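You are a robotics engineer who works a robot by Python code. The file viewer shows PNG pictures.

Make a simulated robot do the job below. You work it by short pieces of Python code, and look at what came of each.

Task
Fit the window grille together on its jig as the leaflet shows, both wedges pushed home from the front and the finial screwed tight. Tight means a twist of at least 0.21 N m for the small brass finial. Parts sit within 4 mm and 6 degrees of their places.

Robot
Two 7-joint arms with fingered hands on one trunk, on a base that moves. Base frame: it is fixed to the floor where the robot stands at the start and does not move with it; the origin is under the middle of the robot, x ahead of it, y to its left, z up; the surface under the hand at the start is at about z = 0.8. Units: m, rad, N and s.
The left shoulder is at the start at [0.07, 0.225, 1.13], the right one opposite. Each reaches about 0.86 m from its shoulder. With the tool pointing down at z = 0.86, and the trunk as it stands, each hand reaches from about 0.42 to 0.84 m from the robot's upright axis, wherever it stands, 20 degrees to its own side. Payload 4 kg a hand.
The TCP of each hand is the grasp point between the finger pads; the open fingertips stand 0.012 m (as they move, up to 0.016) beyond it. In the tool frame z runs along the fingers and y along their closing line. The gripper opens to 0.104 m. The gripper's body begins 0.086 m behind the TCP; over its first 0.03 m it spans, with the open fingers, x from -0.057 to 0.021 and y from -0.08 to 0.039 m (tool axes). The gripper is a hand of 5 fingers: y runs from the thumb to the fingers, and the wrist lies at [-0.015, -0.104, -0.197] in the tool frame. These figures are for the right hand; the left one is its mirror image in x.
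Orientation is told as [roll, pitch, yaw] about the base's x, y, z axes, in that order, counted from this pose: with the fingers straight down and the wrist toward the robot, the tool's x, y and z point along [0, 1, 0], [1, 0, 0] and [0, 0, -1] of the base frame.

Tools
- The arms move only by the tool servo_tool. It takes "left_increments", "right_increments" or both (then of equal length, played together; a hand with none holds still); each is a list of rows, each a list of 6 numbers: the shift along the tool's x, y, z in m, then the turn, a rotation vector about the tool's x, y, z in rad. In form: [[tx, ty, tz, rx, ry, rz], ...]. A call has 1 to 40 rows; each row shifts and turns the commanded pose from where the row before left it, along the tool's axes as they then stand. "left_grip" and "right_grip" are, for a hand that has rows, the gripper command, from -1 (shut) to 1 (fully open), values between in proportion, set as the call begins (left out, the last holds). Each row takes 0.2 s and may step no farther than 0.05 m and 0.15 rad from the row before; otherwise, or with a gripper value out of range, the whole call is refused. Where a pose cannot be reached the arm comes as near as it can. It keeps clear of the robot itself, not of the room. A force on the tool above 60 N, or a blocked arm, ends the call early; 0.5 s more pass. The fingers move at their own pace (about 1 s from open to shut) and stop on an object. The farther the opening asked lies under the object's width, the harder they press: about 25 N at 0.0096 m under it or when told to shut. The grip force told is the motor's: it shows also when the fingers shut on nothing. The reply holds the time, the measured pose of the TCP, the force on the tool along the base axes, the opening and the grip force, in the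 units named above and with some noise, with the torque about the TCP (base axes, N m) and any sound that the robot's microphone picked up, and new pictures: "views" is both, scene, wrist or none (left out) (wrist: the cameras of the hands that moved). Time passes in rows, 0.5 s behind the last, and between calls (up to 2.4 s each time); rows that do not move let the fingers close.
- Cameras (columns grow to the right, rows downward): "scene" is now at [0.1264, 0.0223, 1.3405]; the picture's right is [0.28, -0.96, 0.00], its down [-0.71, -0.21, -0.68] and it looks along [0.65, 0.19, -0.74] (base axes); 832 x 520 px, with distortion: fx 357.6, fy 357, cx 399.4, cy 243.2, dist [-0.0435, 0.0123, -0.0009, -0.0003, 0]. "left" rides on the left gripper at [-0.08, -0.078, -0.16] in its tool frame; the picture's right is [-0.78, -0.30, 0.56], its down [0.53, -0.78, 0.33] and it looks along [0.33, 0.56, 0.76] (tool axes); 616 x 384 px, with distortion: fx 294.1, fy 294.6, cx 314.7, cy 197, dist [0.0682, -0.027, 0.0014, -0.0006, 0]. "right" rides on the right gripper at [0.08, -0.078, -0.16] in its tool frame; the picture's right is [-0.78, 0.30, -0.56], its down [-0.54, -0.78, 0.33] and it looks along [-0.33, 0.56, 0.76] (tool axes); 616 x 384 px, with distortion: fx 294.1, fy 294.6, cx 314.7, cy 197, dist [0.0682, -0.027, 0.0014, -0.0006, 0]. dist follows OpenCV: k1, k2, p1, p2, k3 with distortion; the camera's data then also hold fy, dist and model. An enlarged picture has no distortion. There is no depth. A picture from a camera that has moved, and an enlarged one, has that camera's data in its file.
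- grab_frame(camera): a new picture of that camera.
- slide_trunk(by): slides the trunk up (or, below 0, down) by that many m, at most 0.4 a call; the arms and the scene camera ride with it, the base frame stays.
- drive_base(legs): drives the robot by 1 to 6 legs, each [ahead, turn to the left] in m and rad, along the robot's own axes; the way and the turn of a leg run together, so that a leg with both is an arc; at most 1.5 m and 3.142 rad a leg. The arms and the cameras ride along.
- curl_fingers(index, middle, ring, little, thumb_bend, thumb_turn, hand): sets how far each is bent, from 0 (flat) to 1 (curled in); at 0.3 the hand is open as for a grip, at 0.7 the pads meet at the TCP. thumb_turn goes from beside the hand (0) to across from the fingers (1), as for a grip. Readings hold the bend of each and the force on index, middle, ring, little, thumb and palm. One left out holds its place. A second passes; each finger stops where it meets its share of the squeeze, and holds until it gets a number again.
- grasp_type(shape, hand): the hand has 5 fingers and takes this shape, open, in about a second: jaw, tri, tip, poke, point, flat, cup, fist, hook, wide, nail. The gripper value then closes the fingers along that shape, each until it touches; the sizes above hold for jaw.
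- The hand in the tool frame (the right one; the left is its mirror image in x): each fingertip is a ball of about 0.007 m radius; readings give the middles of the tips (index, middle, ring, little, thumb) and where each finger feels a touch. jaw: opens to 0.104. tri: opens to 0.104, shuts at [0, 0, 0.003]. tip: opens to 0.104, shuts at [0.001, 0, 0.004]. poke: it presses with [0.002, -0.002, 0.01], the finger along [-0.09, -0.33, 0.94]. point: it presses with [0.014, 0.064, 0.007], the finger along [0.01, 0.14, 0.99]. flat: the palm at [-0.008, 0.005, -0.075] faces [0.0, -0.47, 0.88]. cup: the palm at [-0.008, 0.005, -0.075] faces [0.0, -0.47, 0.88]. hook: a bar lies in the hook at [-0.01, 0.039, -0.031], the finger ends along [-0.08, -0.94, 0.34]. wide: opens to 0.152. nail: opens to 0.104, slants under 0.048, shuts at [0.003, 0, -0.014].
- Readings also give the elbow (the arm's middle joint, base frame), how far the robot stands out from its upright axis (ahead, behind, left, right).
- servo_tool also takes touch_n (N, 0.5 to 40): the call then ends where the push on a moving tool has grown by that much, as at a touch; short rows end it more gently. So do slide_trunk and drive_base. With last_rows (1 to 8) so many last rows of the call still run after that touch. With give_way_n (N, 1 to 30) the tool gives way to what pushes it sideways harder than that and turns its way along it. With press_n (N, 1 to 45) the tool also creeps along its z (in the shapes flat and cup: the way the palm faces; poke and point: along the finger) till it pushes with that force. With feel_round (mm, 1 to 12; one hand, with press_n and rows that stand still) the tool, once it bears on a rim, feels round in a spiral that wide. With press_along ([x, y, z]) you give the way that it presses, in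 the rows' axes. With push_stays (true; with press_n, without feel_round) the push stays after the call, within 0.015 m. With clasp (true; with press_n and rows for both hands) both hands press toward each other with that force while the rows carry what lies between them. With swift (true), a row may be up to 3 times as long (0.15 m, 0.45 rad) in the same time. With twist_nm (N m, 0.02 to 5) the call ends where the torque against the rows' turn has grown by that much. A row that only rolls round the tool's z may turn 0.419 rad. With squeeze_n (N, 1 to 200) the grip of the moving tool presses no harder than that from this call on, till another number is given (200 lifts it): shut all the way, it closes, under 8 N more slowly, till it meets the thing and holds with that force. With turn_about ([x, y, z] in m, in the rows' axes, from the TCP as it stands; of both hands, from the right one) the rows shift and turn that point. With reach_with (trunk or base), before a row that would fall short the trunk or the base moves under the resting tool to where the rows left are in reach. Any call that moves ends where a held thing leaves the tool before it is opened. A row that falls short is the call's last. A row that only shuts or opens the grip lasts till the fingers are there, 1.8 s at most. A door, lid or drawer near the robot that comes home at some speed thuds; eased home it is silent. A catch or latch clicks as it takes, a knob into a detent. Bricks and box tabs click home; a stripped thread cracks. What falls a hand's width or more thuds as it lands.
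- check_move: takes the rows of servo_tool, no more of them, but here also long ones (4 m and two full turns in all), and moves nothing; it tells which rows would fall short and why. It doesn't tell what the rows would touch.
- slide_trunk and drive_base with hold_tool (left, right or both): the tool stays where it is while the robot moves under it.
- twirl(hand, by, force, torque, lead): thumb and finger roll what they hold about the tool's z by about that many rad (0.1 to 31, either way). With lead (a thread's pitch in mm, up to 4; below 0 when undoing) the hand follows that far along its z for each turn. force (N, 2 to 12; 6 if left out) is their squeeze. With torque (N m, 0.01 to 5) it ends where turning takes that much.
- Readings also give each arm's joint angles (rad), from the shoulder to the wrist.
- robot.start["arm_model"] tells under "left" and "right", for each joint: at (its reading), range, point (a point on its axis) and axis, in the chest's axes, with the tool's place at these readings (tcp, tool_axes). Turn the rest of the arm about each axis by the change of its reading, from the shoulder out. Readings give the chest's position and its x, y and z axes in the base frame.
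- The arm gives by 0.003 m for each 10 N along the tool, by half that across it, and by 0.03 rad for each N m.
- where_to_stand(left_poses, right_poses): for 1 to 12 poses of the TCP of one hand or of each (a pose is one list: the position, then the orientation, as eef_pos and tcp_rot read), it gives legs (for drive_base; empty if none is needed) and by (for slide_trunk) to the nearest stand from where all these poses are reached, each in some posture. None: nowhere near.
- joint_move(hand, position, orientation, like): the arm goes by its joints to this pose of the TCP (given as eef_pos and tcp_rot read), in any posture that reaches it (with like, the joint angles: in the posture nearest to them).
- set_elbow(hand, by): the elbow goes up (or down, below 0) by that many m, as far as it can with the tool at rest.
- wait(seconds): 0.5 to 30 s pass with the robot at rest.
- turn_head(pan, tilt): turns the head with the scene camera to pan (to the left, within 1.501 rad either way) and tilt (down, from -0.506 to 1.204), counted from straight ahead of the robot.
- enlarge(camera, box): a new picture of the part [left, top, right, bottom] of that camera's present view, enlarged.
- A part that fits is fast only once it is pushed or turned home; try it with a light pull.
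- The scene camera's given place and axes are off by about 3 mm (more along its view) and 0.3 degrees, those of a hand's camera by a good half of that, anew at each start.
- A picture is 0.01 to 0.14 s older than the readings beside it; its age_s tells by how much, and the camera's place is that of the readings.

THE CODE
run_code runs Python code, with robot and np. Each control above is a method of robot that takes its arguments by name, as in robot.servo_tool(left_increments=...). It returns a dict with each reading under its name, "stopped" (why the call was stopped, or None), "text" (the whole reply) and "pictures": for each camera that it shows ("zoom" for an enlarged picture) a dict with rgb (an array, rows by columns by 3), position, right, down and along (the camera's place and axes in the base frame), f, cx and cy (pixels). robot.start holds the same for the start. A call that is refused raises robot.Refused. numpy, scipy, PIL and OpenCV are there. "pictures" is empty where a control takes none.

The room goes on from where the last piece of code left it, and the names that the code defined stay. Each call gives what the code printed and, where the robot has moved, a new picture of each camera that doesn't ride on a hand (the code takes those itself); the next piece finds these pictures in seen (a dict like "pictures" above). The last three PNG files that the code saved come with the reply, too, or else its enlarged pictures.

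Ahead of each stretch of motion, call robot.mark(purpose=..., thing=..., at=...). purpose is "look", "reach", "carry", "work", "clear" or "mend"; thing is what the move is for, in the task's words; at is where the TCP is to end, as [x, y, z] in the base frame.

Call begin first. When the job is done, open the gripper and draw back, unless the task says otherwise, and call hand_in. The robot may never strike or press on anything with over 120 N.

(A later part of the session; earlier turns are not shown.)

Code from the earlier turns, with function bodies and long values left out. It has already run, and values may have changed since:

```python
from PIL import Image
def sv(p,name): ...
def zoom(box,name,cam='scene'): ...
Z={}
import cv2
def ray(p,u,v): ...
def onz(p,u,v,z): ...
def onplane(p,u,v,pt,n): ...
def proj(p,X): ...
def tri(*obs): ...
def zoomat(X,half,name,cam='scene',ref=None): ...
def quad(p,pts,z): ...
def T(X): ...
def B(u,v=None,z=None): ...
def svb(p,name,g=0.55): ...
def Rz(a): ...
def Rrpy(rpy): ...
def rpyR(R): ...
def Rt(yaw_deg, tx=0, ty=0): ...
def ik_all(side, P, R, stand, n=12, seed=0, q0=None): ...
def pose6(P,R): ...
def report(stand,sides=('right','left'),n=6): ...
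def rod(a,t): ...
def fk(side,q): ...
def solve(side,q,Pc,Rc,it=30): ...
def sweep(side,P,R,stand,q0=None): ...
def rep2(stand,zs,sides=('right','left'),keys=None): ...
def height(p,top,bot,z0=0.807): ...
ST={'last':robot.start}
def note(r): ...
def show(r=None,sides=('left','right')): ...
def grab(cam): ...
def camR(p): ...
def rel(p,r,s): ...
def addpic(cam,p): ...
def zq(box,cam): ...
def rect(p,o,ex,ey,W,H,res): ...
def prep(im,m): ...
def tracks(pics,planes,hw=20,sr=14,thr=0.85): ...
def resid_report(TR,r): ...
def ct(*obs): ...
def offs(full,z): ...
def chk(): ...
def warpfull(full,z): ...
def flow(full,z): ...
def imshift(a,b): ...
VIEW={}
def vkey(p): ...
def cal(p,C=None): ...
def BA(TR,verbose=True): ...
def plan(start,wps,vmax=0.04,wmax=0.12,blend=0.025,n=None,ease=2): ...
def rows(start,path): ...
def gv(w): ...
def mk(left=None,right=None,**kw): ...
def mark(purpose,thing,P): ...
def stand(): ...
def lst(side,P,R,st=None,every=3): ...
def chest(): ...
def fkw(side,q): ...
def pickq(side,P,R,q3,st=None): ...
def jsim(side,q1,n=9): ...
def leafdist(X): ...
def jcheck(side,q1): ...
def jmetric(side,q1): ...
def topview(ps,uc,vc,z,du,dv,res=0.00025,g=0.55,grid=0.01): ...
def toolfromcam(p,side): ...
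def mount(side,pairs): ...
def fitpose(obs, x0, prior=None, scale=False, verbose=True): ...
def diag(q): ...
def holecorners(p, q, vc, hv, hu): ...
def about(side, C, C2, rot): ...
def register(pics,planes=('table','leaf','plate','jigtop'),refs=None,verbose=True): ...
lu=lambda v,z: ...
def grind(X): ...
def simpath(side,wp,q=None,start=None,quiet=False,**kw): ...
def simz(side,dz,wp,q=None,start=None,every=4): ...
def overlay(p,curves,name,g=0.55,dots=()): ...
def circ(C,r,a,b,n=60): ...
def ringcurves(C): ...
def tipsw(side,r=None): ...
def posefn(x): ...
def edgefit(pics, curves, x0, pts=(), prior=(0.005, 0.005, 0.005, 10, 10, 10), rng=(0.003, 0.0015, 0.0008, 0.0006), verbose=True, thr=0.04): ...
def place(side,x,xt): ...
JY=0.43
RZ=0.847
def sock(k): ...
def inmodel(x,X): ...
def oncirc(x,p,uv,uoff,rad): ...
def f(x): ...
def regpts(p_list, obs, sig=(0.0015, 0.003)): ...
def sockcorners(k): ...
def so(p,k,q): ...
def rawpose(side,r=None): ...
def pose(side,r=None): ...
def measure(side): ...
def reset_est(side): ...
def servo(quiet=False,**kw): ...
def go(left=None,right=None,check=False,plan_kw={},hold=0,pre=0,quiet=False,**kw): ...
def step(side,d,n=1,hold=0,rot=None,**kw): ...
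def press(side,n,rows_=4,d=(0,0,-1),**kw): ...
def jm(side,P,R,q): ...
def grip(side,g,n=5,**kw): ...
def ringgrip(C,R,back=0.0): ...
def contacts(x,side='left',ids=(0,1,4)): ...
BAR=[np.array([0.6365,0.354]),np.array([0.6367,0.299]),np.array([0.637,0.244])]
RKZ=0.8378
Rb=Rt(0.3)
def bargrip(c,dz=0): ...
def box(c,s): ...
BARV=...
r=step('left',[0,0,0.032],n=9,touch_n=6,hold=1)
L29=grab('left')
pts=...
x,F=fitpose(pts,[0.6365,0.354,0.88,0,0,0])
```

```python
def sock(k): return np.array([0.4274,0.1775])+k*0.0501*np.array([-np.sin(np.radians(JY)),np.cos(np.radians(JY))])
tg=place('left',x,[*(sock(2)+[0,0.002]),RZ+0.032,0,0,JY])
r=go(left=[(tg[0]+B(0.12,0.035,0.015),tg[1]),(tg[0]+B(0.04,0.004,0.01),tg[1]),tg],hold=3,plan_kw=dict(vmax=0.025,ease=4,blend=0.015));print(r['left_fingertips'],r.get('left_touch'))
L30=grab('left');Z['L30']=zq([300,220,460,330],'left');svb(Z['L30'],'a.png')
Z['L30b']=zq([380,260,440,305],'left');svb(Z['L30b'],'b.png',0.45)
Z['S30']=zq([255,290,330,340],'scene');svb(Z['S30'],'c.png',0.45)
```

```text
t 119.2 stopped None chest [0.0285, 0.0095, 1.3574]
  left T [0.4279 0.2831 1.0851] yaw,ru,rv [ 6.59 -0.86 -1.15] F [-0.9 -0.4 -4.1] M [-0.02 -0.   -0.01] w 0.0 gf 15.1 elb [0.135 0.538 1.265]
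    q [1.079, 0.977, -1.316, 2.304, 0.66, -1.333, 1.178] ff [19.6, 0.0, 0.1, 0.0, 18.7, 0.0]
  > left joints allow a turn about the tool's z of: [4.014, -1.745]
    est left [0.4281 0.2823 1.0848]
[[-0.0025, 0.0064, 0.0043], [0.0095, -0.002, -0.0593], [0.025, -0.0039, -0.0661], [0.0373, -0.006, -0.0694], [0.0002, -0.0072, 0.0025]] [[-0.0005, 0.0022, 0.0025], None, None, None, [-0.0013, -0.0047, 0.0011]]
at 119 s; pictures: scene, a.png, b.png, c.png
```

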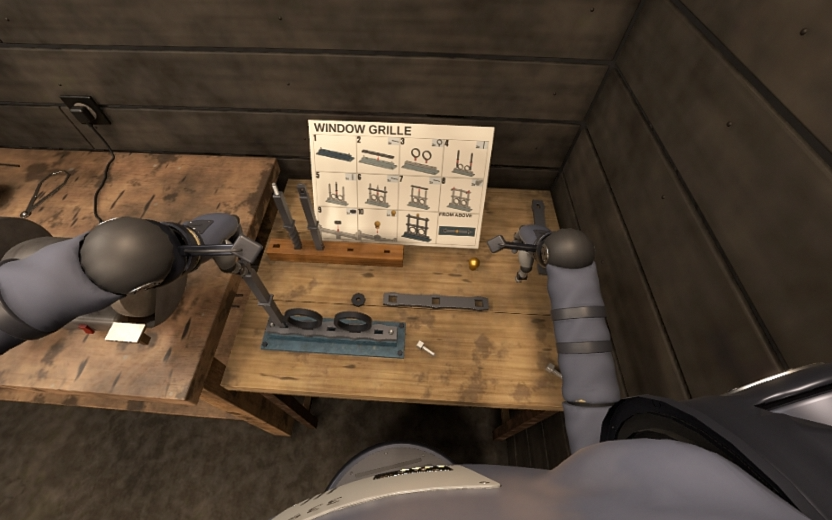

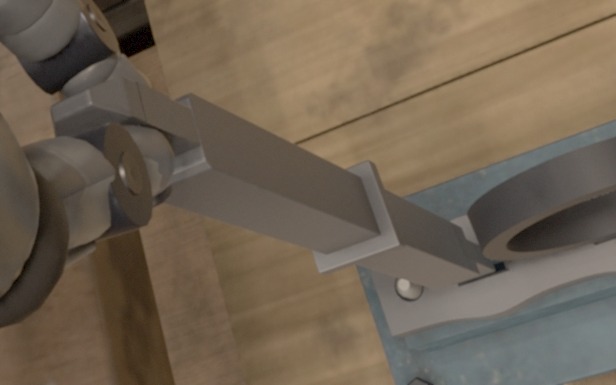

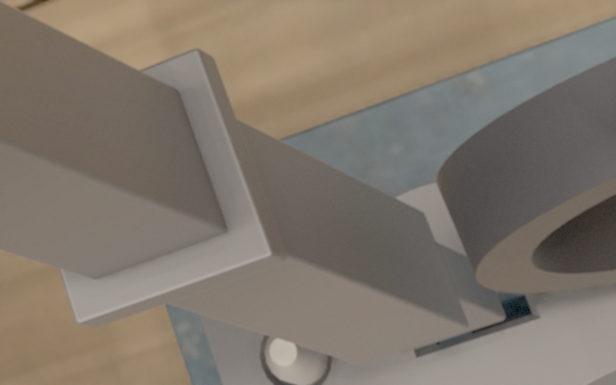

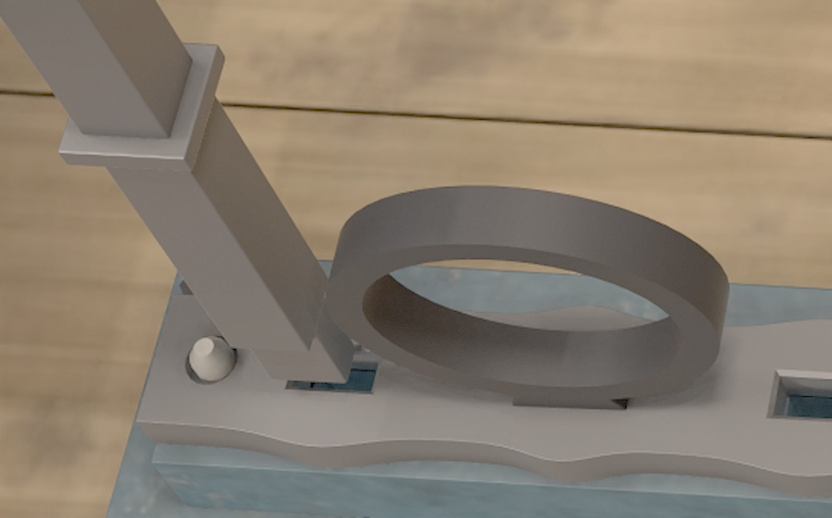

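```python
regpts([Z['S30']],so(Z['S30'],2,[None,(379,363),(373,393),(284,389)])+so(Z['S30'],0,[(776,370),None,None,(767,416)])+[(Z['S30'],208,346,(0.4265,0.3028,0.8544))])
regpts([L30],so(Z['L30b'],2,[None,None,(539,316),(417,356)])+[(Z['L30b'],283,351,(0.4265,0.3028,0.8544))])
pts=[(Z['S30'],231,346,(-0.008,0.008,0)),(Z['L30b'],361,363,(-0.008,0.008,0)),(Z['S30'],309,351,(-0.008,-0.008,0)),(Z['L30b'],471,327,(-0.008,-0.008,0)),(Z['L30b'],424,211,(0.008,-0.008,0)),
(Z['L30b'],80,322,(-0.0113,0.0113,0.0955)),(Z['L30b'],272,252,(-0.0113,-0.0113,0.0955)),(Z['L30b'],198,48,(0.0113,-0.0113,0.0955)),(Z['S30'],59,152,(-0.0113,0.0113,0.0955)),(Z['S30'],186,158,(-0.0113,-0.0113,0.0955)),(Z['S30'],218,44,(0.0113,-0.0113,0.0955)),
(Z['S30'],272,379,(-0.004,0.0078,-0.0245)),(Z['S30'],346,383,(-0.004,-0.0078,-0.0245)),(Z['L30b'],505,317,(-0.004,-0.0078,-0.0245))]
x,F=fitpose(pts,[*sock(2),0.879,0,0,0],prior=[0.01,0.01,0.001,3,3,10]);print(F([[0,0,0.204],[0,0,-0.025]]),T(pose('left')[0]),sock(2))
```

```text
view [ 0.5 -0.  -0.7 -0.1  0.3 -0.9] res [3.45 0.29 0.2  0.22 0.23 0.57]
view [-0.1 -0.3  0.4  0.7 -0.3  0.3] res [0.07 0.2  0.26]
pose [0.4257 0.2799 0.8773 0.2428 0.0519 0.6328] sd [0.0002 0.0002 0.0006 0.0907 0.1113 0.4186]
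 res mm [0.65 0.71 0.9  0.24 0.18 0.48 0.43 0.09 0.33 0.17 0.39 0.43 0.58 0.39]
[[0.4259 0.2791 1.0813]
 [0.4257 0.28   0.8523]] [0.4281 0.2823 1.0848] [0.4266 0.2777]
at 119 s; pictures: none, as the robot has not moved
```

```python
def insert(side,x,xy,depth,touch=5,n=9):
    t1=place(side,x,[*xy,x[2]-0.001,0,0,JY]);t2=(t1[0]+[0,0,-depth],t1[1])
    path=plan(pose(side),[t1],n=2,ease=0)+[t1]+plan(t1,[t2],n=n,ease=0)
    return servo(**{side+'_increments':rows(pose(side),path)},touch_n=touch)
z0=pose('left')[0][2]
r=insert('left',x,sock(2),0.033);print('went down',z0-pose('left')[0][2])
Z['L31b']=zq([380,260,440,305],'left');svb(Z['L31b'],'b.png',0.45)
Z['S31']=zq([255,290,330,340],'scene');svb(Z['S31'],'c.png',0.45)
```

```text
t 120.9 stopped stopped in row 6 (left hand): the force on the tool changed by as much as was asked; the commanded pose now lies on the row's line, as far along as the tool got chest [0.0283, 0.0094, 1.3574]
  left T [0.4293 0.2813 1.0828] yaw,ru,rv [ 6.59 -0.86 -1.15] F [ 0.4 -0.  -3.8] M [ 0.    0.   -0.01] w 0.0 gf 14.8 elb [0.136 0.539 1.263]
    q [1.072, 0.97, -1.318, 2.299, 0.653, -1.335, 1.18] ff [20.1, 0.0, 0.0, 0.0, 19.5, 0.0]
  > left joints allow a turn about the tool's z of: [4.014, -1.745]
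  > stopped in row 6 (left hand): the force on the tool changed by as much as was asked; the commanded pose now lies on the row's line, as far along as the tool got
    est left [0.4288 0.2811 1.0829]
went down 0.0019141454128179802
at 121 s; pictures: scene, b.png, c.png
```

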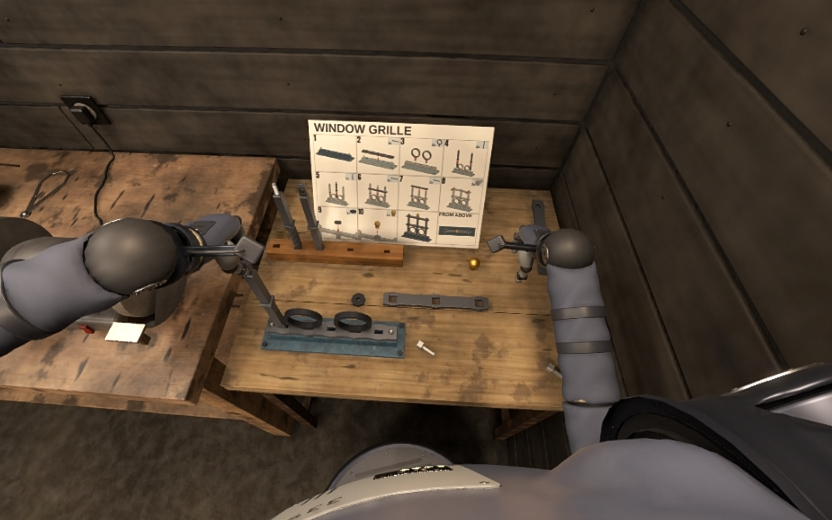

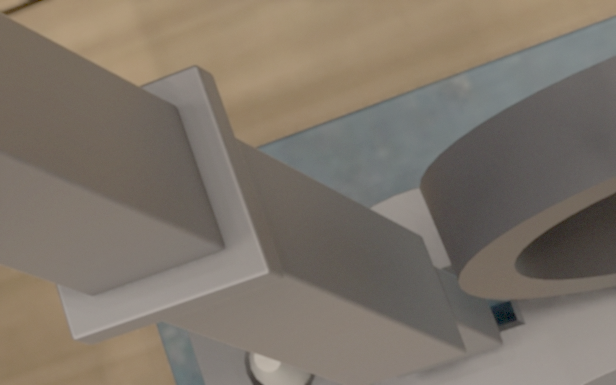

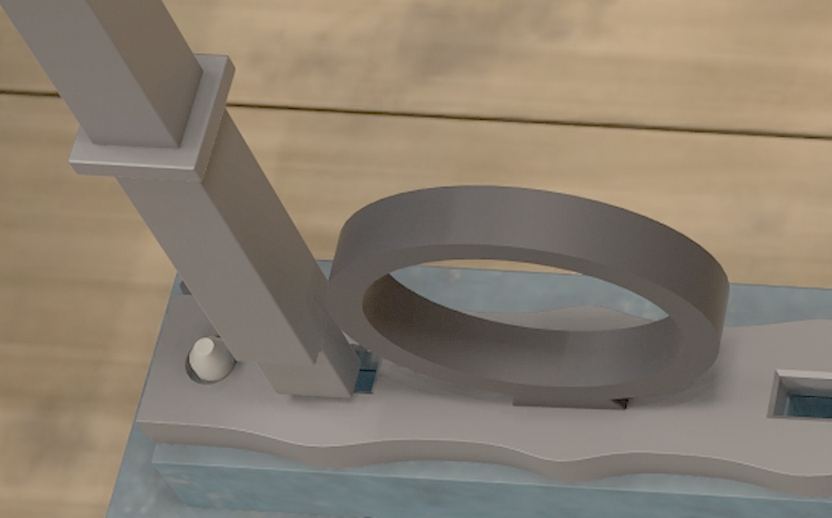

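```python
def onrail(p,*uvs,z=None): return np.array([T(onz(cal(p),*uv,RZ if z is None else z)) for uv in uvs])
VIEW[vkey(Z['S31'])]=VIEW[vkey(Z['S30'])]
print(onrail(Z['S31'],(278,393),(352,398),(360,362),(373,393),(284,389),(379,352)))
print(onrail(Z['L31b'],(503,343),(525,322),(440,266),(401,376)))
print(sockcorners(2))
print(ST['last'].get('left_touch'),ST['last']['left_fingertips'])
Z['S31z']=zq([272,312,302,332],'scene');svb(Z['S31z'],'c.png',0.45)
```

```text
[[0.4205 0.288  0.847 ]
 [0.4204 0.2725 0.847 ]
 [0.4282 0.2728 0.847 ]
 [0.4218 0.2685 0.847 ]
 [0.4214 0.287  0.847 ]
 [0.4307 0.2695 0.847 ]]
[[0.4197 0.2729 0.847 ]
 [0.4214 0.2689 0.847 ]
 [0.432  0.2771 0.847 ]
 [0.4196 0.2881 0.847 ]]
[[0.4318 0.2869 0.847 ]
 [0.4319 0.2685 0.847 ]
 [0.4215 0.2685 0.847 ]
 [0.4214 0.2869 0.847 ]]
[[-0.0008, 0.0038, 0.002], None, None, None, [-0.0008, -0.0036, 0.0007]] [[-0.0025, 0.0064, 0.0043], [0.0095, -0.002, -0.0593], [0.025, -0.0039, -0.0661], [0.0373, -0.006, -0.0694], [0.0002, -0.0072, 0.0025]]
at 121 s; pictures: c.png
```

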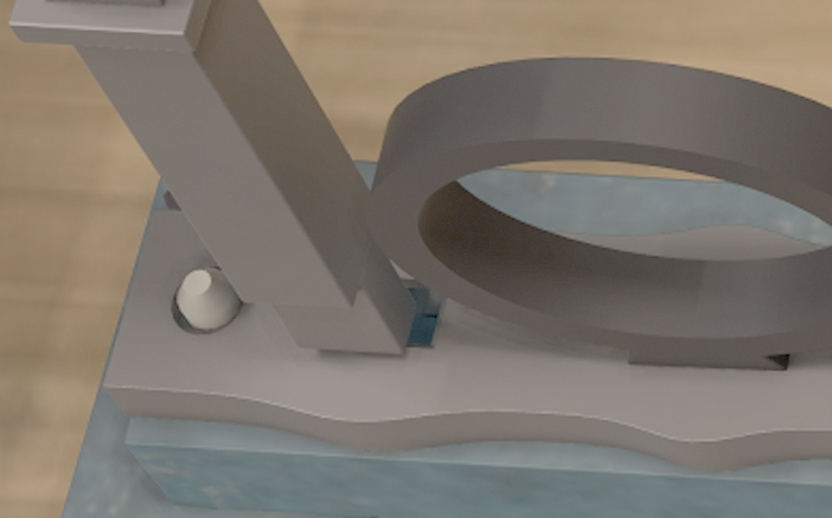

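```python
P,R=pose('left')
r=servo(left_increments=rows((P,R),[(P+B(0.0005,-0.0005,0.001),R),(P+B(0.0024,-0.0027,0.001),R)])+[[0.]*6])
Z['L32b']=zq([380,260,440,305],'left');svb(Z['L32b'],'b.png',0.45)
Z['S32']=zq([255,290,330,340],'scene');svb(Z['S32'],'c.png',0.45)
```

```text
t 121.7 stopped None chest [0.0286, 0.0094, 1.3574]
  left T [0.4311 0.2791 1.0819] yaw,ru,rv [ 6.59 -0.86 -1.15] F [-0.4  0.  -5. ] M [-0.    0.02 -0.01] w 0.0 gf 14.6 elb [0.138 0.536 1.263]
    q [1.073, 0.958, -1.316, 2.293, 0.651, -1.34, 1.182] ff [20.1, 0.0, 0.1, 0.0, 19.5, 0.0]
  > left joints allow a turn about the tool's z of: [4.014, -1.745]
    est left [0.4313 0.2786 1.0831]
at 122 s; pictures: scene, b.png, c.png
```

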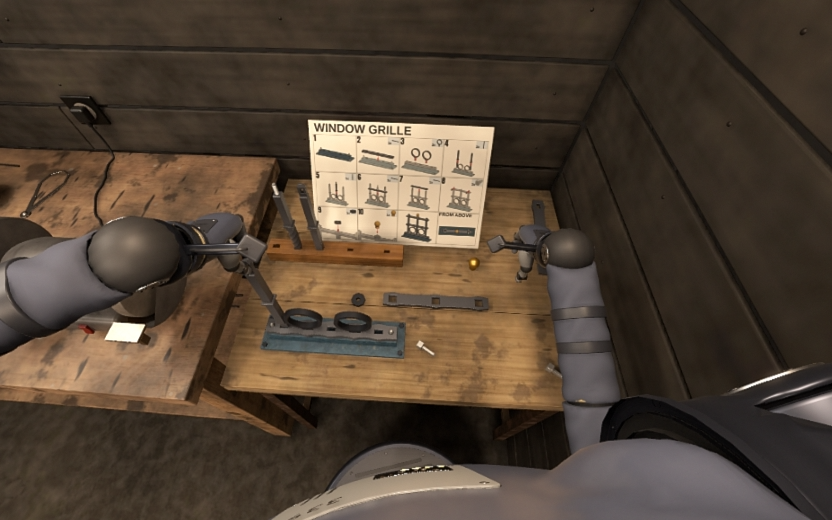

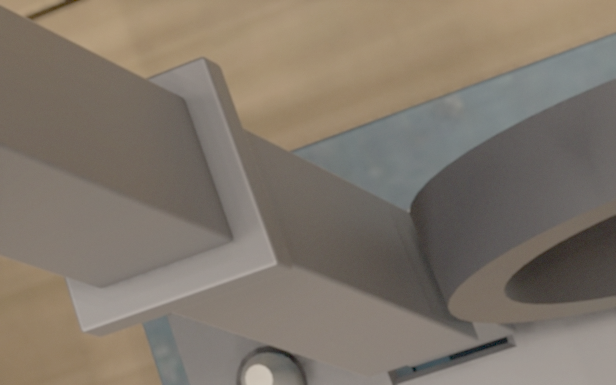

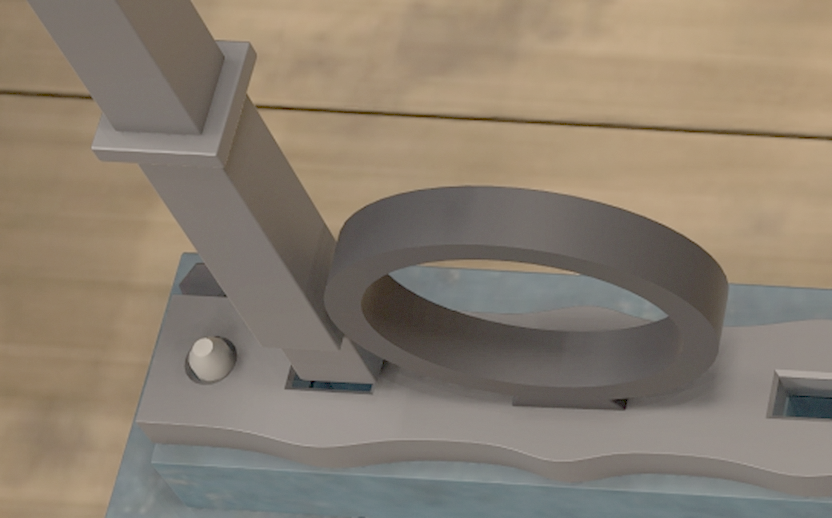

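```python
VIEW[vkey(Z['S32'])]=VIEW[vkey(Z['S30'])]
regpts([Z['L32b']],so(Z['L32b'],2,[None,None,(516,345),(394,386)])+[(Z['L32b'],258,375,(0.4265,0.3028,0.8544))])
for z in (0.848,0.850,0.852):
    print(z,onrail(Z['S32'],(300,378),(376,383),z=z)[:,:2].ravel(),onrail(Z['L32b'],(513,327),z=z)[:,:2].ravel())
pts=[(Z['S32'],262,346,(-0.008,0.008,0)),(Z['S32'],340,351,(-0.008,-0.008,0)),(Z['L32b'],477,337,(-0.008,-0.008,0)),
(Z['L32b'],85,331,(-0.0113,0.0113,0.0955)),(Z['L32b'],277,262,(-0.0113,-0.0113,0.0955)),(Z['L32b'],204,58,(0.0113,-0.0113,0.0955)),(Z['S32'],92,147,(-0.0113,0.0113,0.0955)),(Z['S32'],218,154,(-0.0113,-0.0113,0.0955)),(Z['S32'],251,41,(0.0113,-0.0113,0.0955)),
(Z['S32'],300,378,(-0.004,0.0078,-0.0245)),(Z['S32'],376,383,(-0.004,-0.0078,-0.0245))]
x,F=fitpose(pts,[*sock(2),0.874,0,0,0],prior=[0.01,0.01,0.001,3,3,10]);print(F([[0,0,0.204],[0,0,-0.025]]),T(pose('left')[0]),sock(2))
```

```text
view [ 0.2  0.   0.2  0.   0.  -0.5] res [0.04 0.29 0.37]
0.848 [0.4237 0.2838 0.4237 0.2679] [0.4237 0.2677]
0.85 [0.4229 0.283  0.4229 0.2672] [0.4234 0.2673]
0.852 [0.4221 0.2823 0.4221 0.2665] [0.423  0.2669]
pose [0.4277 0.2756 0.8735 0.0926 0.4384 0.4644] sd [0.0002 0.0002 0.0005 0.0892 0.0878 0.3705]
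 res mm [0.31 0.25 0.14 0.22 0.31 0.37 0.1  0.16 0.11 0.14 0.36]
[[0.4292 0.2753 1.0775]
 [0.4275 0.2756 0.8485]] [0.4313 0.2786 1.0831] [0.4266 0.2777]
at 122 s; pictures: none, as the robot has not moved
```

```python
P,R=pose('left');z0=P[2]
d=B(-0.0008,0.0019,0)
path=[(P+d,R),(P+d,R)]+[(P+d+[0,0,-z],R) for z in (0.001,0.0025,0.004,0.007,0.011,0.015,0.019,0.023,0.027,0.030,0.033)]
r=servo(left_increments=rows((P,R),path),touch_n=5);print('went down',z0-pose('left')[0][2])
Z['L33b']=zq([380,260,440,305],'left');svb(Z['L33b'],'b.png',0.45)
Z['S33']=zq([255,290,330,340],'scene');svb(Z['S33'],'c.png',0.45)
```

```text
t 123.4 stopped stopped in row 6 (left hand): the force on the tool changed by as much as was asked; the commanded pose now lies on the row's line, as far along as the tool got chest [0.0283, 0.0092, 1.3574]
  left T [0.4293 0.2806 1.0829] yaw,ru,rv [ 6.59 -0.86 -1.15] F [ 0.7 -0.5 -2.8] M [ 0.04 -0.02 -0.01] w 0.0 gf 14.8 elb [0.137 0.532 1.26 ]
    q [1.07, 0.963, -1.314, 2.295, 0.651, -1.337, 1.178] ff [20.3, 0.0, 0.0, 0.0, 19.7, 0.1]
  > left joints allow a turn about the tool's z of: [4.014, -1.745]
  > stopped in row 6 (left hand): the force on the tool changed by as much as was asked; the commanded pose now lies on the row's line, as far along as the tool got
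    est left [0.4295 0.28   1.0826]
went down 0.0005514637253067889
at 123 s; pictures: scene, b.png, c.png
```

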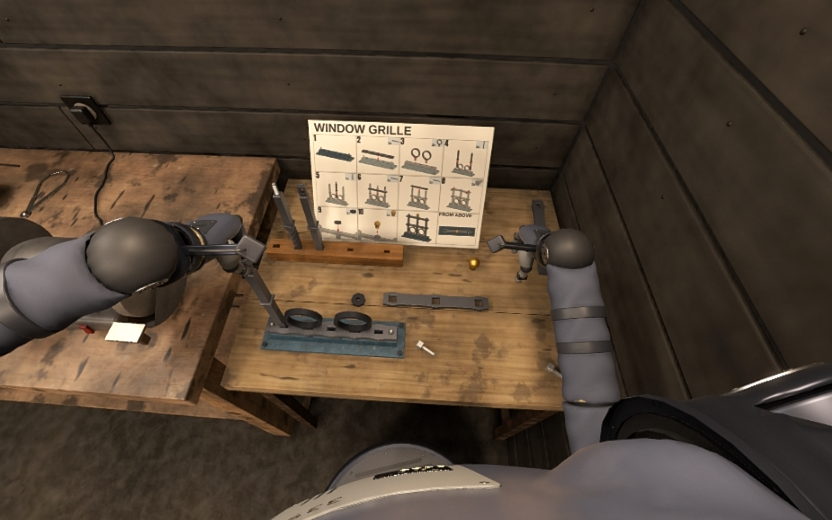

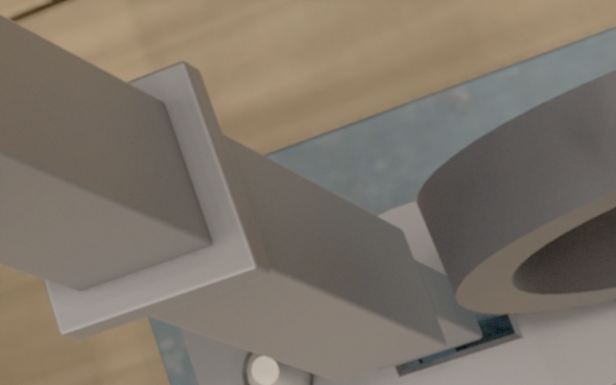

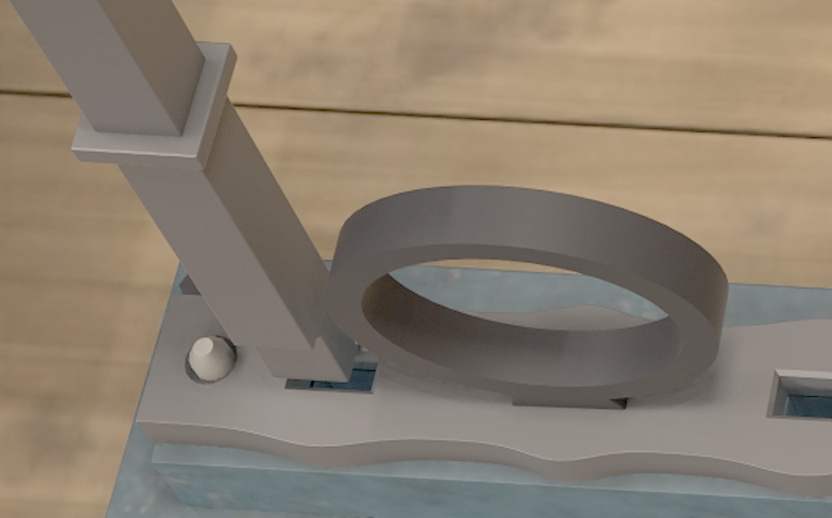

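```python
P,R=pose('left')
d=B(-0.0001,-0.0013,0)
path=[(P+d*0.5,R),(P+d,R)]+[(P+d+[0,0,0.00025*(i+1)],R) for i in range(7)]
r=servo(left_increments=rows((P,R),path)+[[0.]*6]*2)
ims=[]
for i in range(3):
    p=zq([255,290,330,340],'scene');ims.append(p)
    if i<2: r=note(robot.wait(seconds=0.5+0.1*i));print(r['t'],r['left_wrist_force'])
Image.fromarray(np.hstack([(255*(p['rgb']/255.)**0.45).astype(np.uint8)[300:430,230:430] for p in ims])).resize((1200,260)).save('a.png')
```

```text
t 125.7 stopped None chest [0.0284, 0.0095, 1.3574]
  left T [0.43   0.2782 1.0822] yaw,ru,rv [ 6.59 -0.86 -1.15] F [-0.2 -0.1 -4.4] M [ 0.03 -0.02 -0.01] w 0.0 gf 15.0 elb [0.138 0.536 1.263]
    q [1.07, 0.96, -1.314, 2.295, 0.651, -1.342, 1.182] ff [20.3, 0.0, 0.1, 0.1, 19.6, 0.1]
  > left joints allow a turn about the tool's z of: [4.014, -1.745]
    est left [0.4299 0.2785 1.0835]
126.2 [0.4, -0.1, -4.1]
126.8 [-0.4, 0.3, -4.0]
at 127 s; pictures: scene, a.png
```

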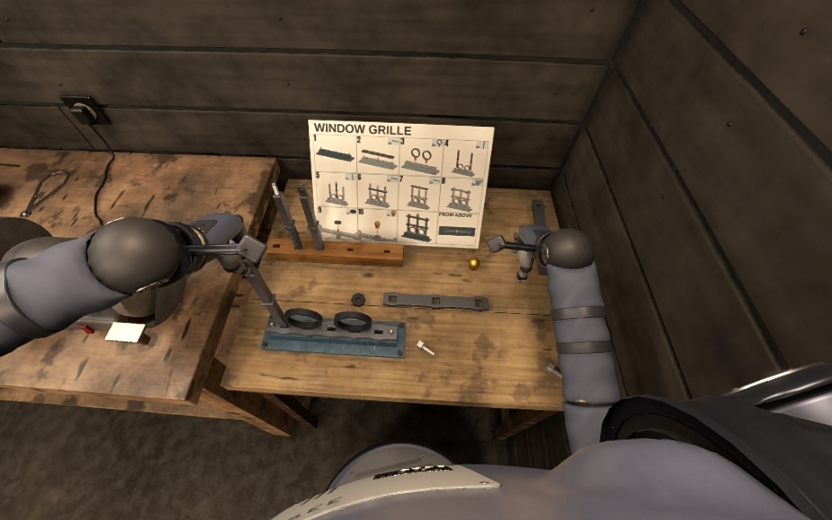

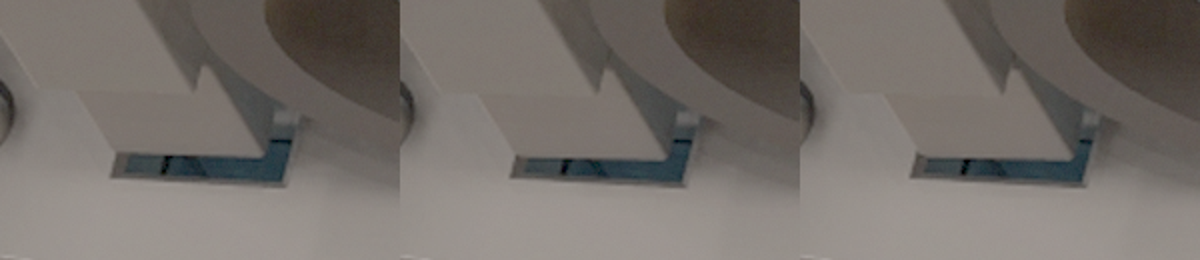

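```python
VIEW[vkey(ims[-1])]=VIEW[vkey(Z['S30'])]
c=onrail(ims[-1],(290.5,378),(366.5,380),z=0.8488).mean(0)+[0.004,0,0];print(c,sock(2),onrail(ims[-1],(284,389),(373,393)).mean(0)+[0.0052,0,0])
P,R=pose('left');z0=P[2]
d=B(*np.clip((sock(2)-c[:2])*0.8,-0.001,0.001),0)
path=[(P+d*f,R) for f in (0.25,0.5,0.75,1)]+[(P+d+[0,0,-z],R) for z in (0.0007,0.0015,0.0025,0.004,0.007,0.011,0.015,0.019,0.023,0.026,0.029,0.032)]
r=servo(left_increments=rows((P,R),path),touch_n=6);print('went down',z0-pose('left')[0][2])
Z['S34']=zq([255,290,330,340],'scene');svb(Z['S34'],'c.png',0.45)
```

```text
[0.4275 0.2777 0.8488] [0.4266 0.2777] [0.4268 0.2777 0.847 ]
t 131.0 stopped stopped in row 16 (left hand): the force on the tool changed by as much as was asked; the commanded pose now lies on the row's line, as far along as the tool got chest [0.0282, 0.0093, 1.3574]
  left T [0.4286 0.2786 1.0548] yaw,ru,rv [ 6.59 -0.86 -1.15] F [ 0.6 -0.1 -2.7] M [ 0.    0.01 -0.02] w 0.0 gf 15.0 elb [0.134 0.531 1.251]
    q [1.005, 0.956, -1.342, 2.267, 0.567, -1.293, 1.194] ff [20.7, 0.0, 0.0, 0.1, 19.8, 0.1]
  > left joints allow a turn about the tool's z of: [4.014, -1.745]
  > stopped in row 16 (left hand): the force on the tool changed by as much as was asked; the commanded pose now lies on the row's line, as far along as the tool got
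    est left [0.4289 0.2785 1.055 ]
went down 0.028434394181111378
at 131 s; pictures: scene, c.png
```

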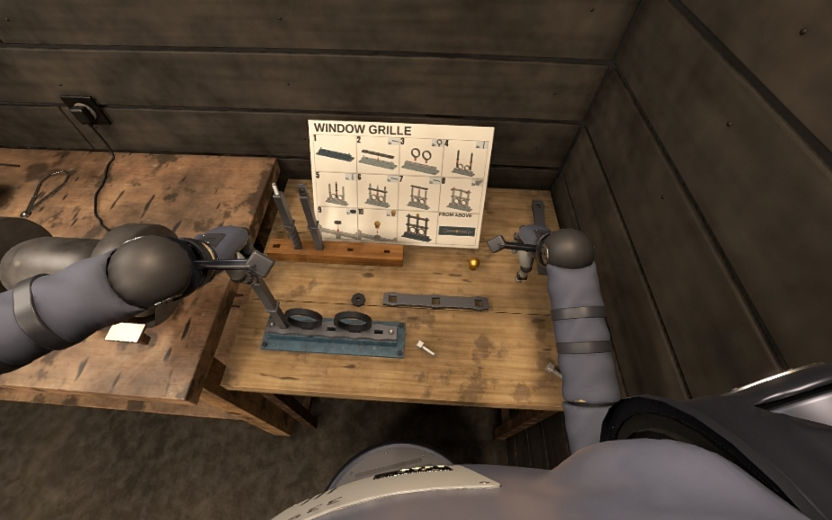

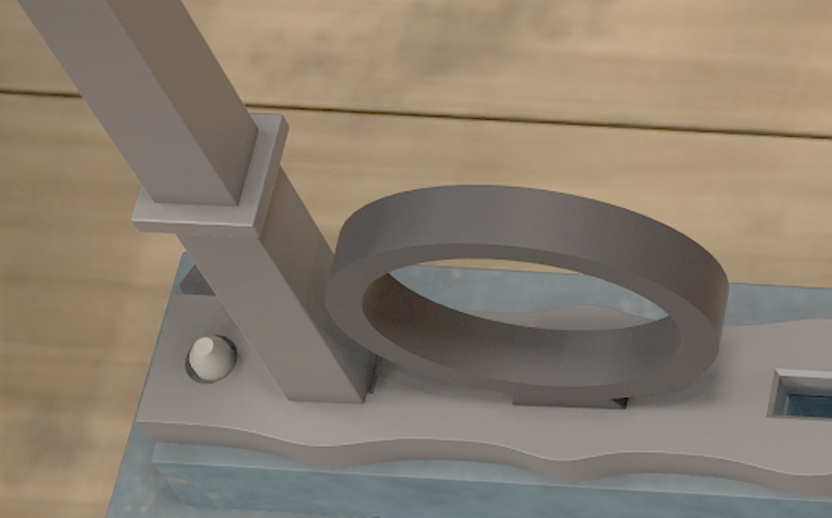

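```python
mark('work','outer bar',pose('left')[0])
r=press('left',6,3,quiet=True)
P,R=pose('left')
mark('reach','outer bar',bargrip(BAR[2]))
r=go(left=[(P+B(0,0,0.04),R),(bargrip(BAR[2],0.055),Rb),(bargrip(BAR[2],0.012),Rb)],pre=2,left_grip=gv(0.036),plan_kw=dict(vmax=0.03,blend=0.01))
r=go(left=[(bargrip(BAR[2],0.0),Rb)],plan_kw=dict(vmax=0.008))
x=np.r_[BAR[2],RKZ,0,0,0.3];F=posefn(x)
Z['L35']=zq([270,200,400,300],'left');overlay(Z['L35'],[F(c) for c in BARV],'a.png',dots=[(X,0.007) for X in tipsw('left')[[0,4]]])
F1=posefn(np.r_[sock(2),RZ,0,0,JY])
Z['S35']=zq([200,160,420,360],'scene');overlay(Z['S35'],[F(c) for c in BARV]+[F1(c) for c in BARV],'b.png',dots=[(X,0.007) for X in tipsw('left')[[0,4]]]);
```

```text
t 136.9 stopped None chest [0.0295, 0.0079, 1.3574]
  left T [0.6363 0.2444 1.056 ] yaw,ru,rv [ 0.48 -0.46 -0.11] F [ 0.4 -0.6 -1. ] M [-0.    0.02 -0.01] w 0.0395 gf 0.0 elb [0.278 0.435 1.25 ]
    q [1.196, 0.443, -1.319, 1.431, 0.799, -1.101, 0.766] ff [0.0, 0.0, 0.0, 0.1, 0.0, 0.0]
  > left joints allow a turn about the tool's z of: [1.571, -1.92]
    est left [0.6377 0.2443 1.0567]
t 137.9 stopped None chest [0.0292, 0.0081, 1.3574]
  left T [0.6385 0.2444 1.0444] yaw,ru,rv [ 0.08 -0.06  0.06] F [-0.4  0.   0.7] M [-0.01 -0.02  0.02] w 0.0395 gf 0.0 elb [0.277 0.432 1.247]
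    q [1.18, 0.436, -1.328, 1.414, 0.785, -1.084, 0.759] ff [0.1, 0.0, 0.0, 0.0, 0.0, 0.0]
  > left joints allow a turn about the tool's z of: [1.571, -1.92]
    est left [0.6381 0.2442 1.045 ]
at 138 s; pictures: scene, a.png, b.png
```

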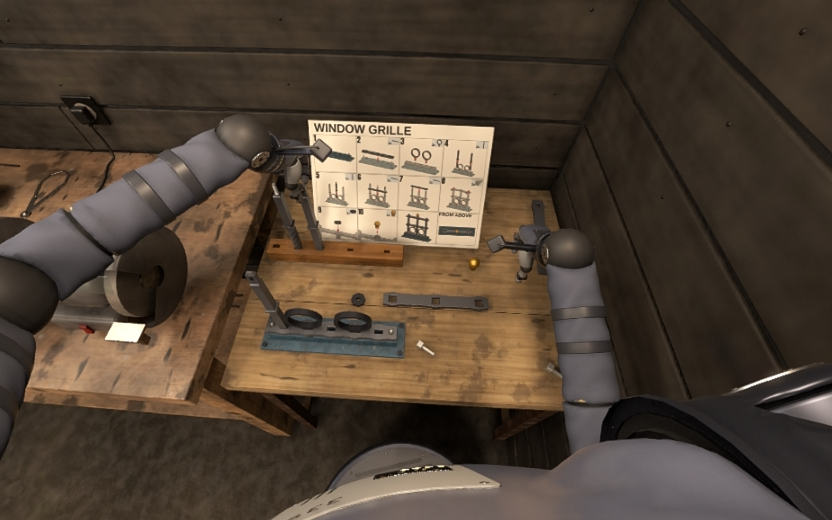

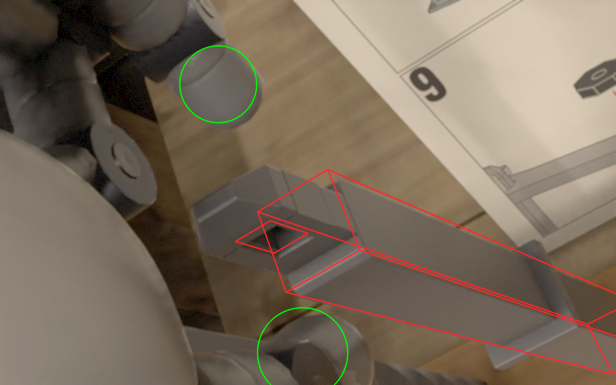

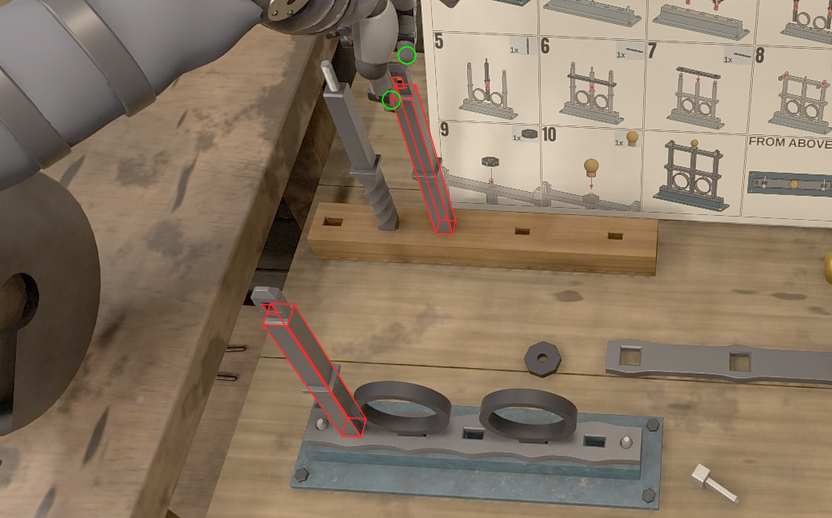

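```python
r=grip('left',-1,8,squeeze_n=15,quiet=True);print(r['left_fingertips'],r.get('left_touch'),r['left_finger forces'])
mark('carry','outer bar',B(*sock(-2),1.055))
r=step('left',[0,0,0.042],n=12,touch_n=10,hold=1);print(r['left_fingertips'],r.get('left_touch'))
F=posefn(x+[0,0,0.042,0,0,0])
L36=grab('left');Z['L36b']=zq([380,260,440,305],'left');svb(Z['L36b'],'a.png',0.45)
Z['S36']=zq([270,170,360,260],'scene');overlay(Z['S36'],[F(c) for c in BARV],'b.png');Z['S36b']=zq([290,218,350,258],'scene');svb(Z['S36b'],'c.png',0.45)
```

```text
[[-0.0025, 0.0035, 0.0042], [0.0088, -0.0029, -0.0581], [0.0251, -0.0053, -0.0652], [0.0373, -0.0067, -0.0699], [-0.0007, -0.0108, 0.0028]] [[-0.003, -0.0005, 0.0022], None, None, None, [-0.0011, -0.0068, 0.0023]] [15.3, 0.0, 0.0, 0.0, 15.0, 0.0]
t 144.6 stopped None chest [0.0298, 0.0084, 1.3574]
  left T [0.6387 0.245  1.0863] yaw,ru,rv [ 0.08 -0.06  0.06] F [ 0.1 -0.7 -5.2] M [ 0.01 -0.01 -0.01] w 0.0 gf 14.9 elb [0.277 0.437 1.262]
    q [1.234, 0.447, -1.292, 1.456, 0.831, -1.162, 0.744] ff [16.1, 0.0, 0.0, 0.0, 15.2, 0.0]
  > left joints allow a turn about the tool's z of: [1.571, -1.92]
    est left [0.6383 0.2443 1.0866]
[[-0.0019, 0.0016, 0.004], [0.0088, -0.0029, -0.0581], [0.0251, -0.0053, -0.0652], [0.0372, -0.006, -0.0714], [-0.0001, -0.0107, 0.0033]] [[-0.0018, 0.0002, 0.0011], None, None, None, [0.0, -0.0072, 0.0002]]
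at 145 s; pictures: scene, a.png, b.png, c.png
```

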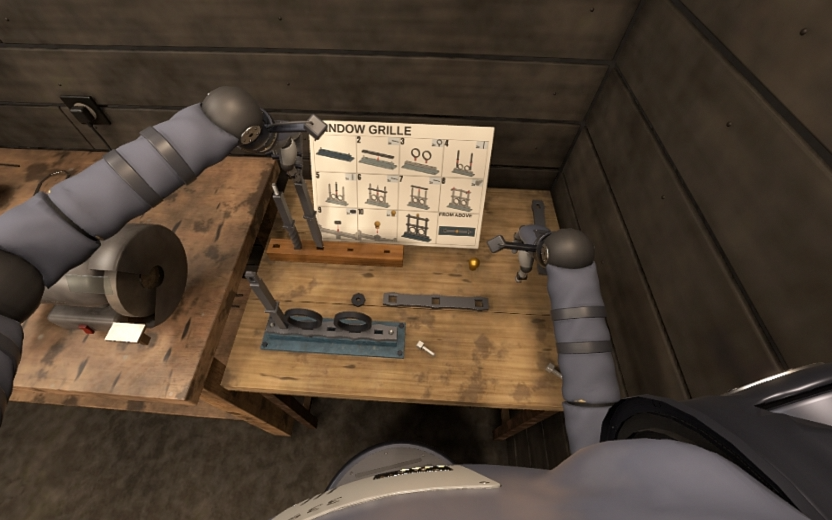

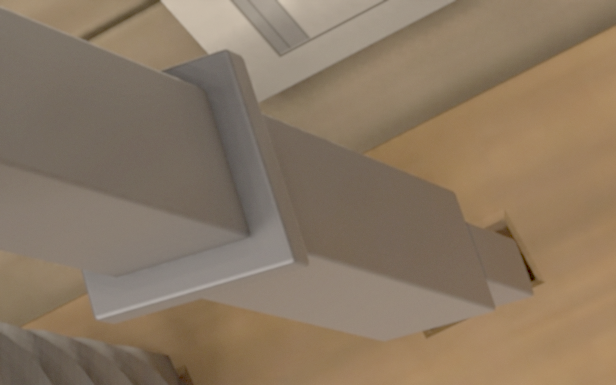

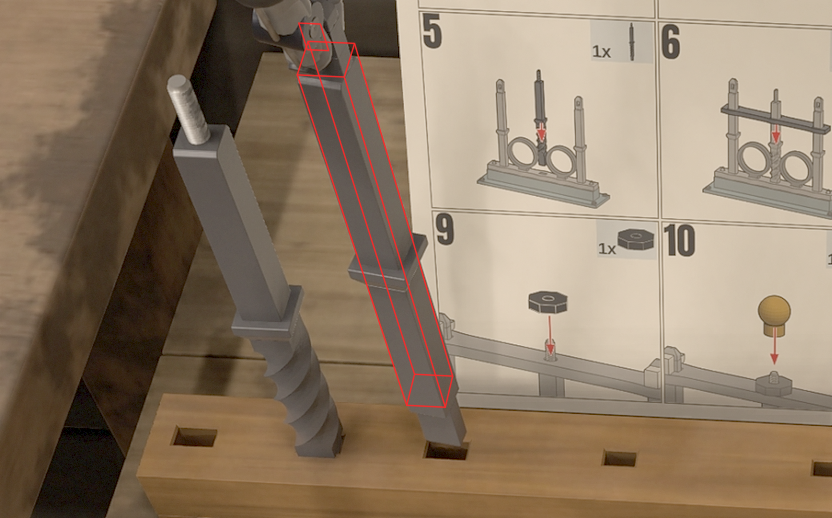

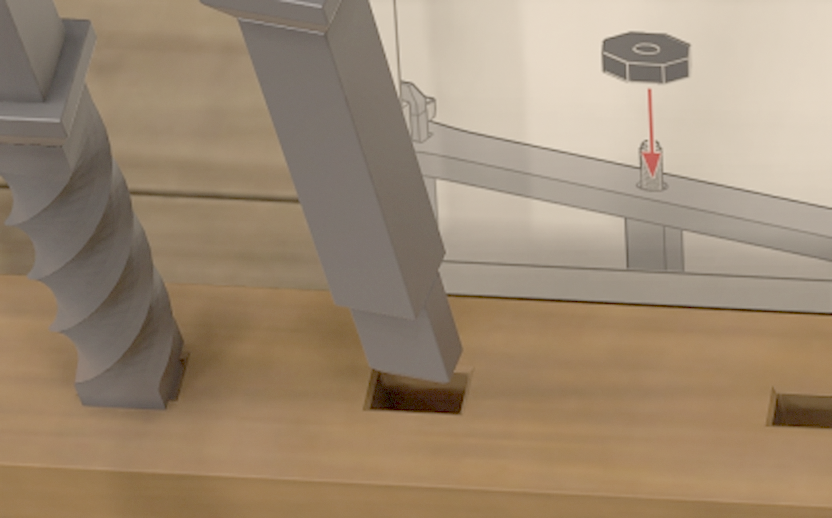

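```python
regpts([Z['S36b']],[(Z['S36b'],363,409,(0.637-0.0052,0.244+0.0092,RKZ)),(Z['S36b'],462,414,(0.637-0.0052,0.244-0.0092,RKZ)),(Z['S36b'],83,405,(0.6287,0.307,RKZ)),(Z['S36b'],166,409,(0.6287,0.291,RKZ))],sig=(0.001,0.002))
regpts([L36],[(Z['L36b'],425,337,(0.637-0.0052,0.244+0.0092,RKZ)),(Z['L36b'],543,281,(0.637-0.0052,0.244-0.0092,RKZ)),(Z['L36b'],505,213,(0.637+0.0052,0.244-0.0092,RKZ))],sig=(0.001,0.002))
COL=[(-0.0113,0.0113,0.0955),(-0.0113,-0.0113,0.0955),(0.0113,-0.0113,0.0955)];SH=[(-0.008,0.008,0),(-0.008,-0.008,0),(0.008,-0.008,0)]
def mp(p,q,M): return [(p,*a,m) for a,m in zip(q,M) if a is not None]
pts=mp(Z['S36b'],[(336,305),(414,319),(445,255)],SH)+mp(Z['L36b'],[(383,341),(495,309),(455,193)],SH)+mp(Z['L36b'],[(97,319),(294,260),(228,50)],COL)+mp(Z['S36'],[(349,270),(407,278),None],COL)
x,F=fitpose(pts,[*BAR[2],0.879,0,0,0],prior=[0.01,0.01,0.001,3,3,10]);print(F([[0,0,0.204],[0,0,-0.027]]),T(pose('left')[0]))
tg=place('left',x,[*(sock(-2)+[0,-0.0015]),RZ+0.034,0.0,0.0,JY])
r=go(left=[(tg[0]+B(0.13,0.03,0.01),tg[1]),(tg[0]+B(0.045,-0.004,0.006),tg[1]),tg],hold=4,plan_kw=dict(vmax=0.022,ease=7,blend=0.018));print(r['left_fingertips'],r.get('left_touch'))
L37=grab('left');Z['L37b']=zq([380,260,440,305],'left');svb(Z['L37b'],'b.png',0.45)
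Z['S37']=zq([335,295,410,345],'scene');svb(Z['S37'],'c.png',0.45)
```

```text
view [ 0.1 -0.1 -0.1  0.3  0.1 -0.6] res [0.54 0.16 0.18 0.25]
view [-0.4 -0.5  0.6  1.1 -0.9 -0.1] res [0.56 0.24 0.19]
pose [ 0.6333  0.2413  0.8782  0.0353 -0.1156 -8.5429] sd [0.0002 0.0002 0.0004 0.1231 0.1136 0.4116]
 res mm [0.54 0.75 0.5  0.23 0.29 0.59 0.14 0.48 0.35 0.69 0.58]
[[0.6329 0.2412 1.0822]
 [0.6333 0.2413 0.8512]] [0.6383 0.2443 1.0866]
t 149.6 stopped None chest [0.0305, 0.0077, 1.3583]
  left T [0.4332 0.0795 1.0876] yaw,ru,rv [ 9.02 -0.23  0.23] F [-0.5  0.1 -4.8] M [-0.03 -0.02 -0.01] w 0.0 gf 14.7 elb [0.298 0.383 1.22 ]
    q [1.134, 0.262, -1.445, 2.15, 0.553, -1.827, 1.531] ff [15.8, 0.0, 0.0, 0.0, 15.7, 0.1]
  > left joints allow a turn about the tool's z of: [4.363, -1.396]
    est left [0.4335 0.0793 1.0882]
[[-0.0022, 0.0031, 0.0047], [0.0092, -0.0029, -0.0576], [0.0261, -0.0037, -0.065], [0.0372, -0.006, -0.0714], [-0.0004, -0.01, 0.0028]] [[-0.0022, 0.0007, 0.001], None, None, None, [-0.0008, -0.0065, 0.0001]]
at 150 s; pictures: scene, b.png, c.png
```

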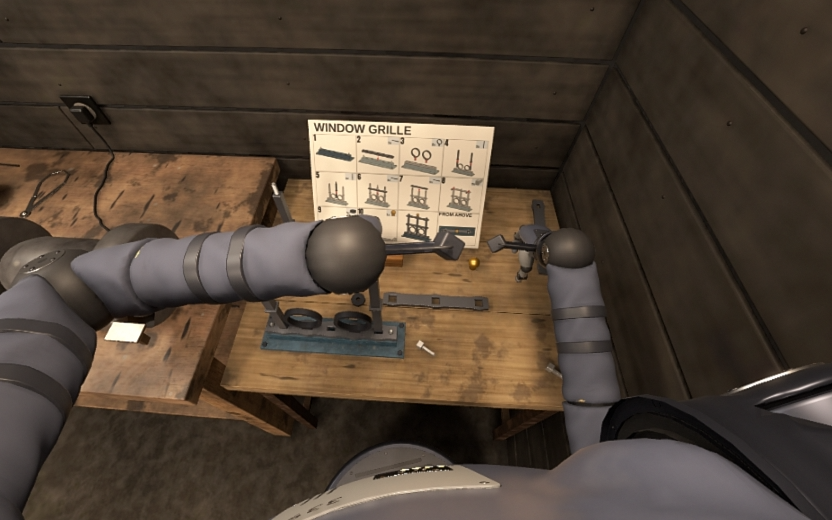

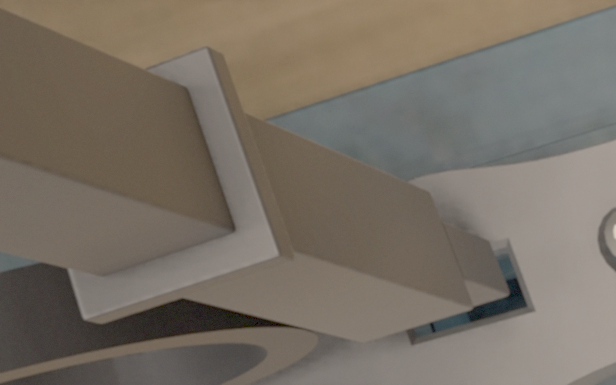

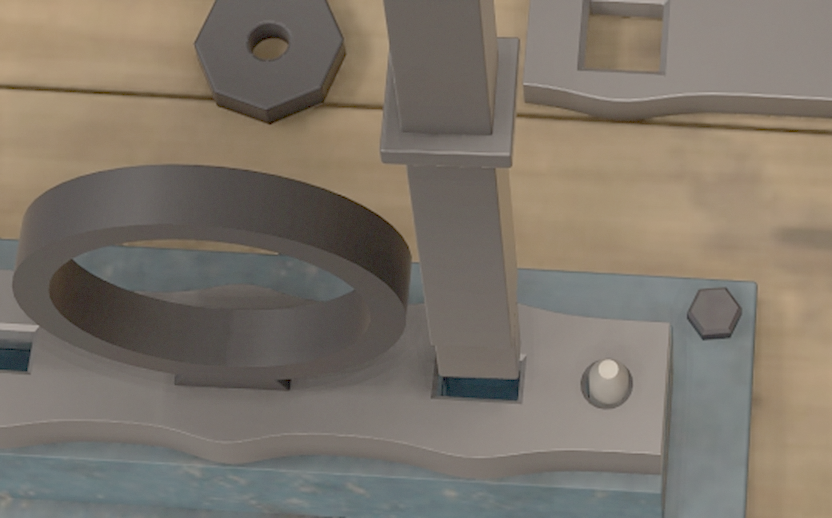

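```python
def track(p0,p1,uv,hw=18,sr=45):
    a=cv2.cvtColor(p0['rgb'],cv2.COLOR_RGB2GRAY).astype(np.float32);b=cv2.cvtColor(p1['rgb'],cv2.COLOR_RGB2GRAY).astype(np.float32);u,v=map(int,uv)
    t=a[v-hw:v+hw+1,u-hw:u+hw+1];u0=max(0,u-hw-sr);v0=max(0,v-hw-sr);s=cv2.matchTemplate(b[v0:v+hw+sr+1,u0:u+hw+sr+1],t,cv2.TM_CCOEFF_NORMED)
    i,j=np.unravel_index(s.argmax(),s.shape);return np.array([j+u0+hw-u,i+v0+hw-v])
def watch(p0,box,uv,ts=(0.5,0.55)):
    out=[np.zeros(2)];ps=[p0]
    for t in ts:
        r=note(robot.wait(seconds=t));p=zq(box,p0['cam']);ps.append(p);out.append(track(p0,p,uv))
    print('swing px',np.array(out).tolist());return ps
ps=watch(Z['L37b'],[380,260,440,305],(272,250))
regpts([Z['S37']],so(Z['S37'],-2,[None,(526,355),(522,403),(431,398)])+[(Z['S37'],608,369,(0.4284,0.0522,0.8540))])
regpts([L37],so(Z['L37b'],-2,[None,(508,239),(535,310),(412,345)]))
pts=mp(Z['S37'],[(429,343),(513,347),None],SH)+mp(Z['L37b'],[(364,342),(473,307),(429,192)],SH)+mp(Z['L37b'],[(83,319),(279,254),(207,46)],COL)+mp(Z['S37'],[(381,149),(512,154),(519,38)],COL)
x,F=fitpose(pts,[*sock(-2),0.881,0,0,0],prior=[0.01,0.01,0.0003,3,3,10]);print(F([[0,0,0.204],[0,0,-0.027]]),T(pose('left')[0]),sock(-2))
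Z['S38']=zq([335,295,410,345],'scene');svb(Z['S38'],'c.png',0.45)
```

```text
swing px [[0.0, 0.0], [0.0, 4.0], [2.0, 5.0]]
view [ 0.2  0.1  0.3  0.2  1.1 -0.1] res [0.25 0.1  0.13 1.13]
view [-0.  -0.3 -0.1  0.3 -0.1 -0.1] res [0.15 0.09 0.06]
pose [ 0.429   0.0769  0.8806  0.2971 -0.0502  1.5306] sd [0.0002 0.0002 0.0004 0.097  0.1079 0.3495]
 res mm [0.32 0.18 0.49 0.18 0.51 0.31 0.31 0.12 0.12 0.1  0.62]
[[0.4288 0.0759 1.0845]
 [0.429  0.0771 0.8536]] [0.4335 0.0793 1.0882] [0.4282 0.0773]
at 151 s; pictures: scene, c.png
```

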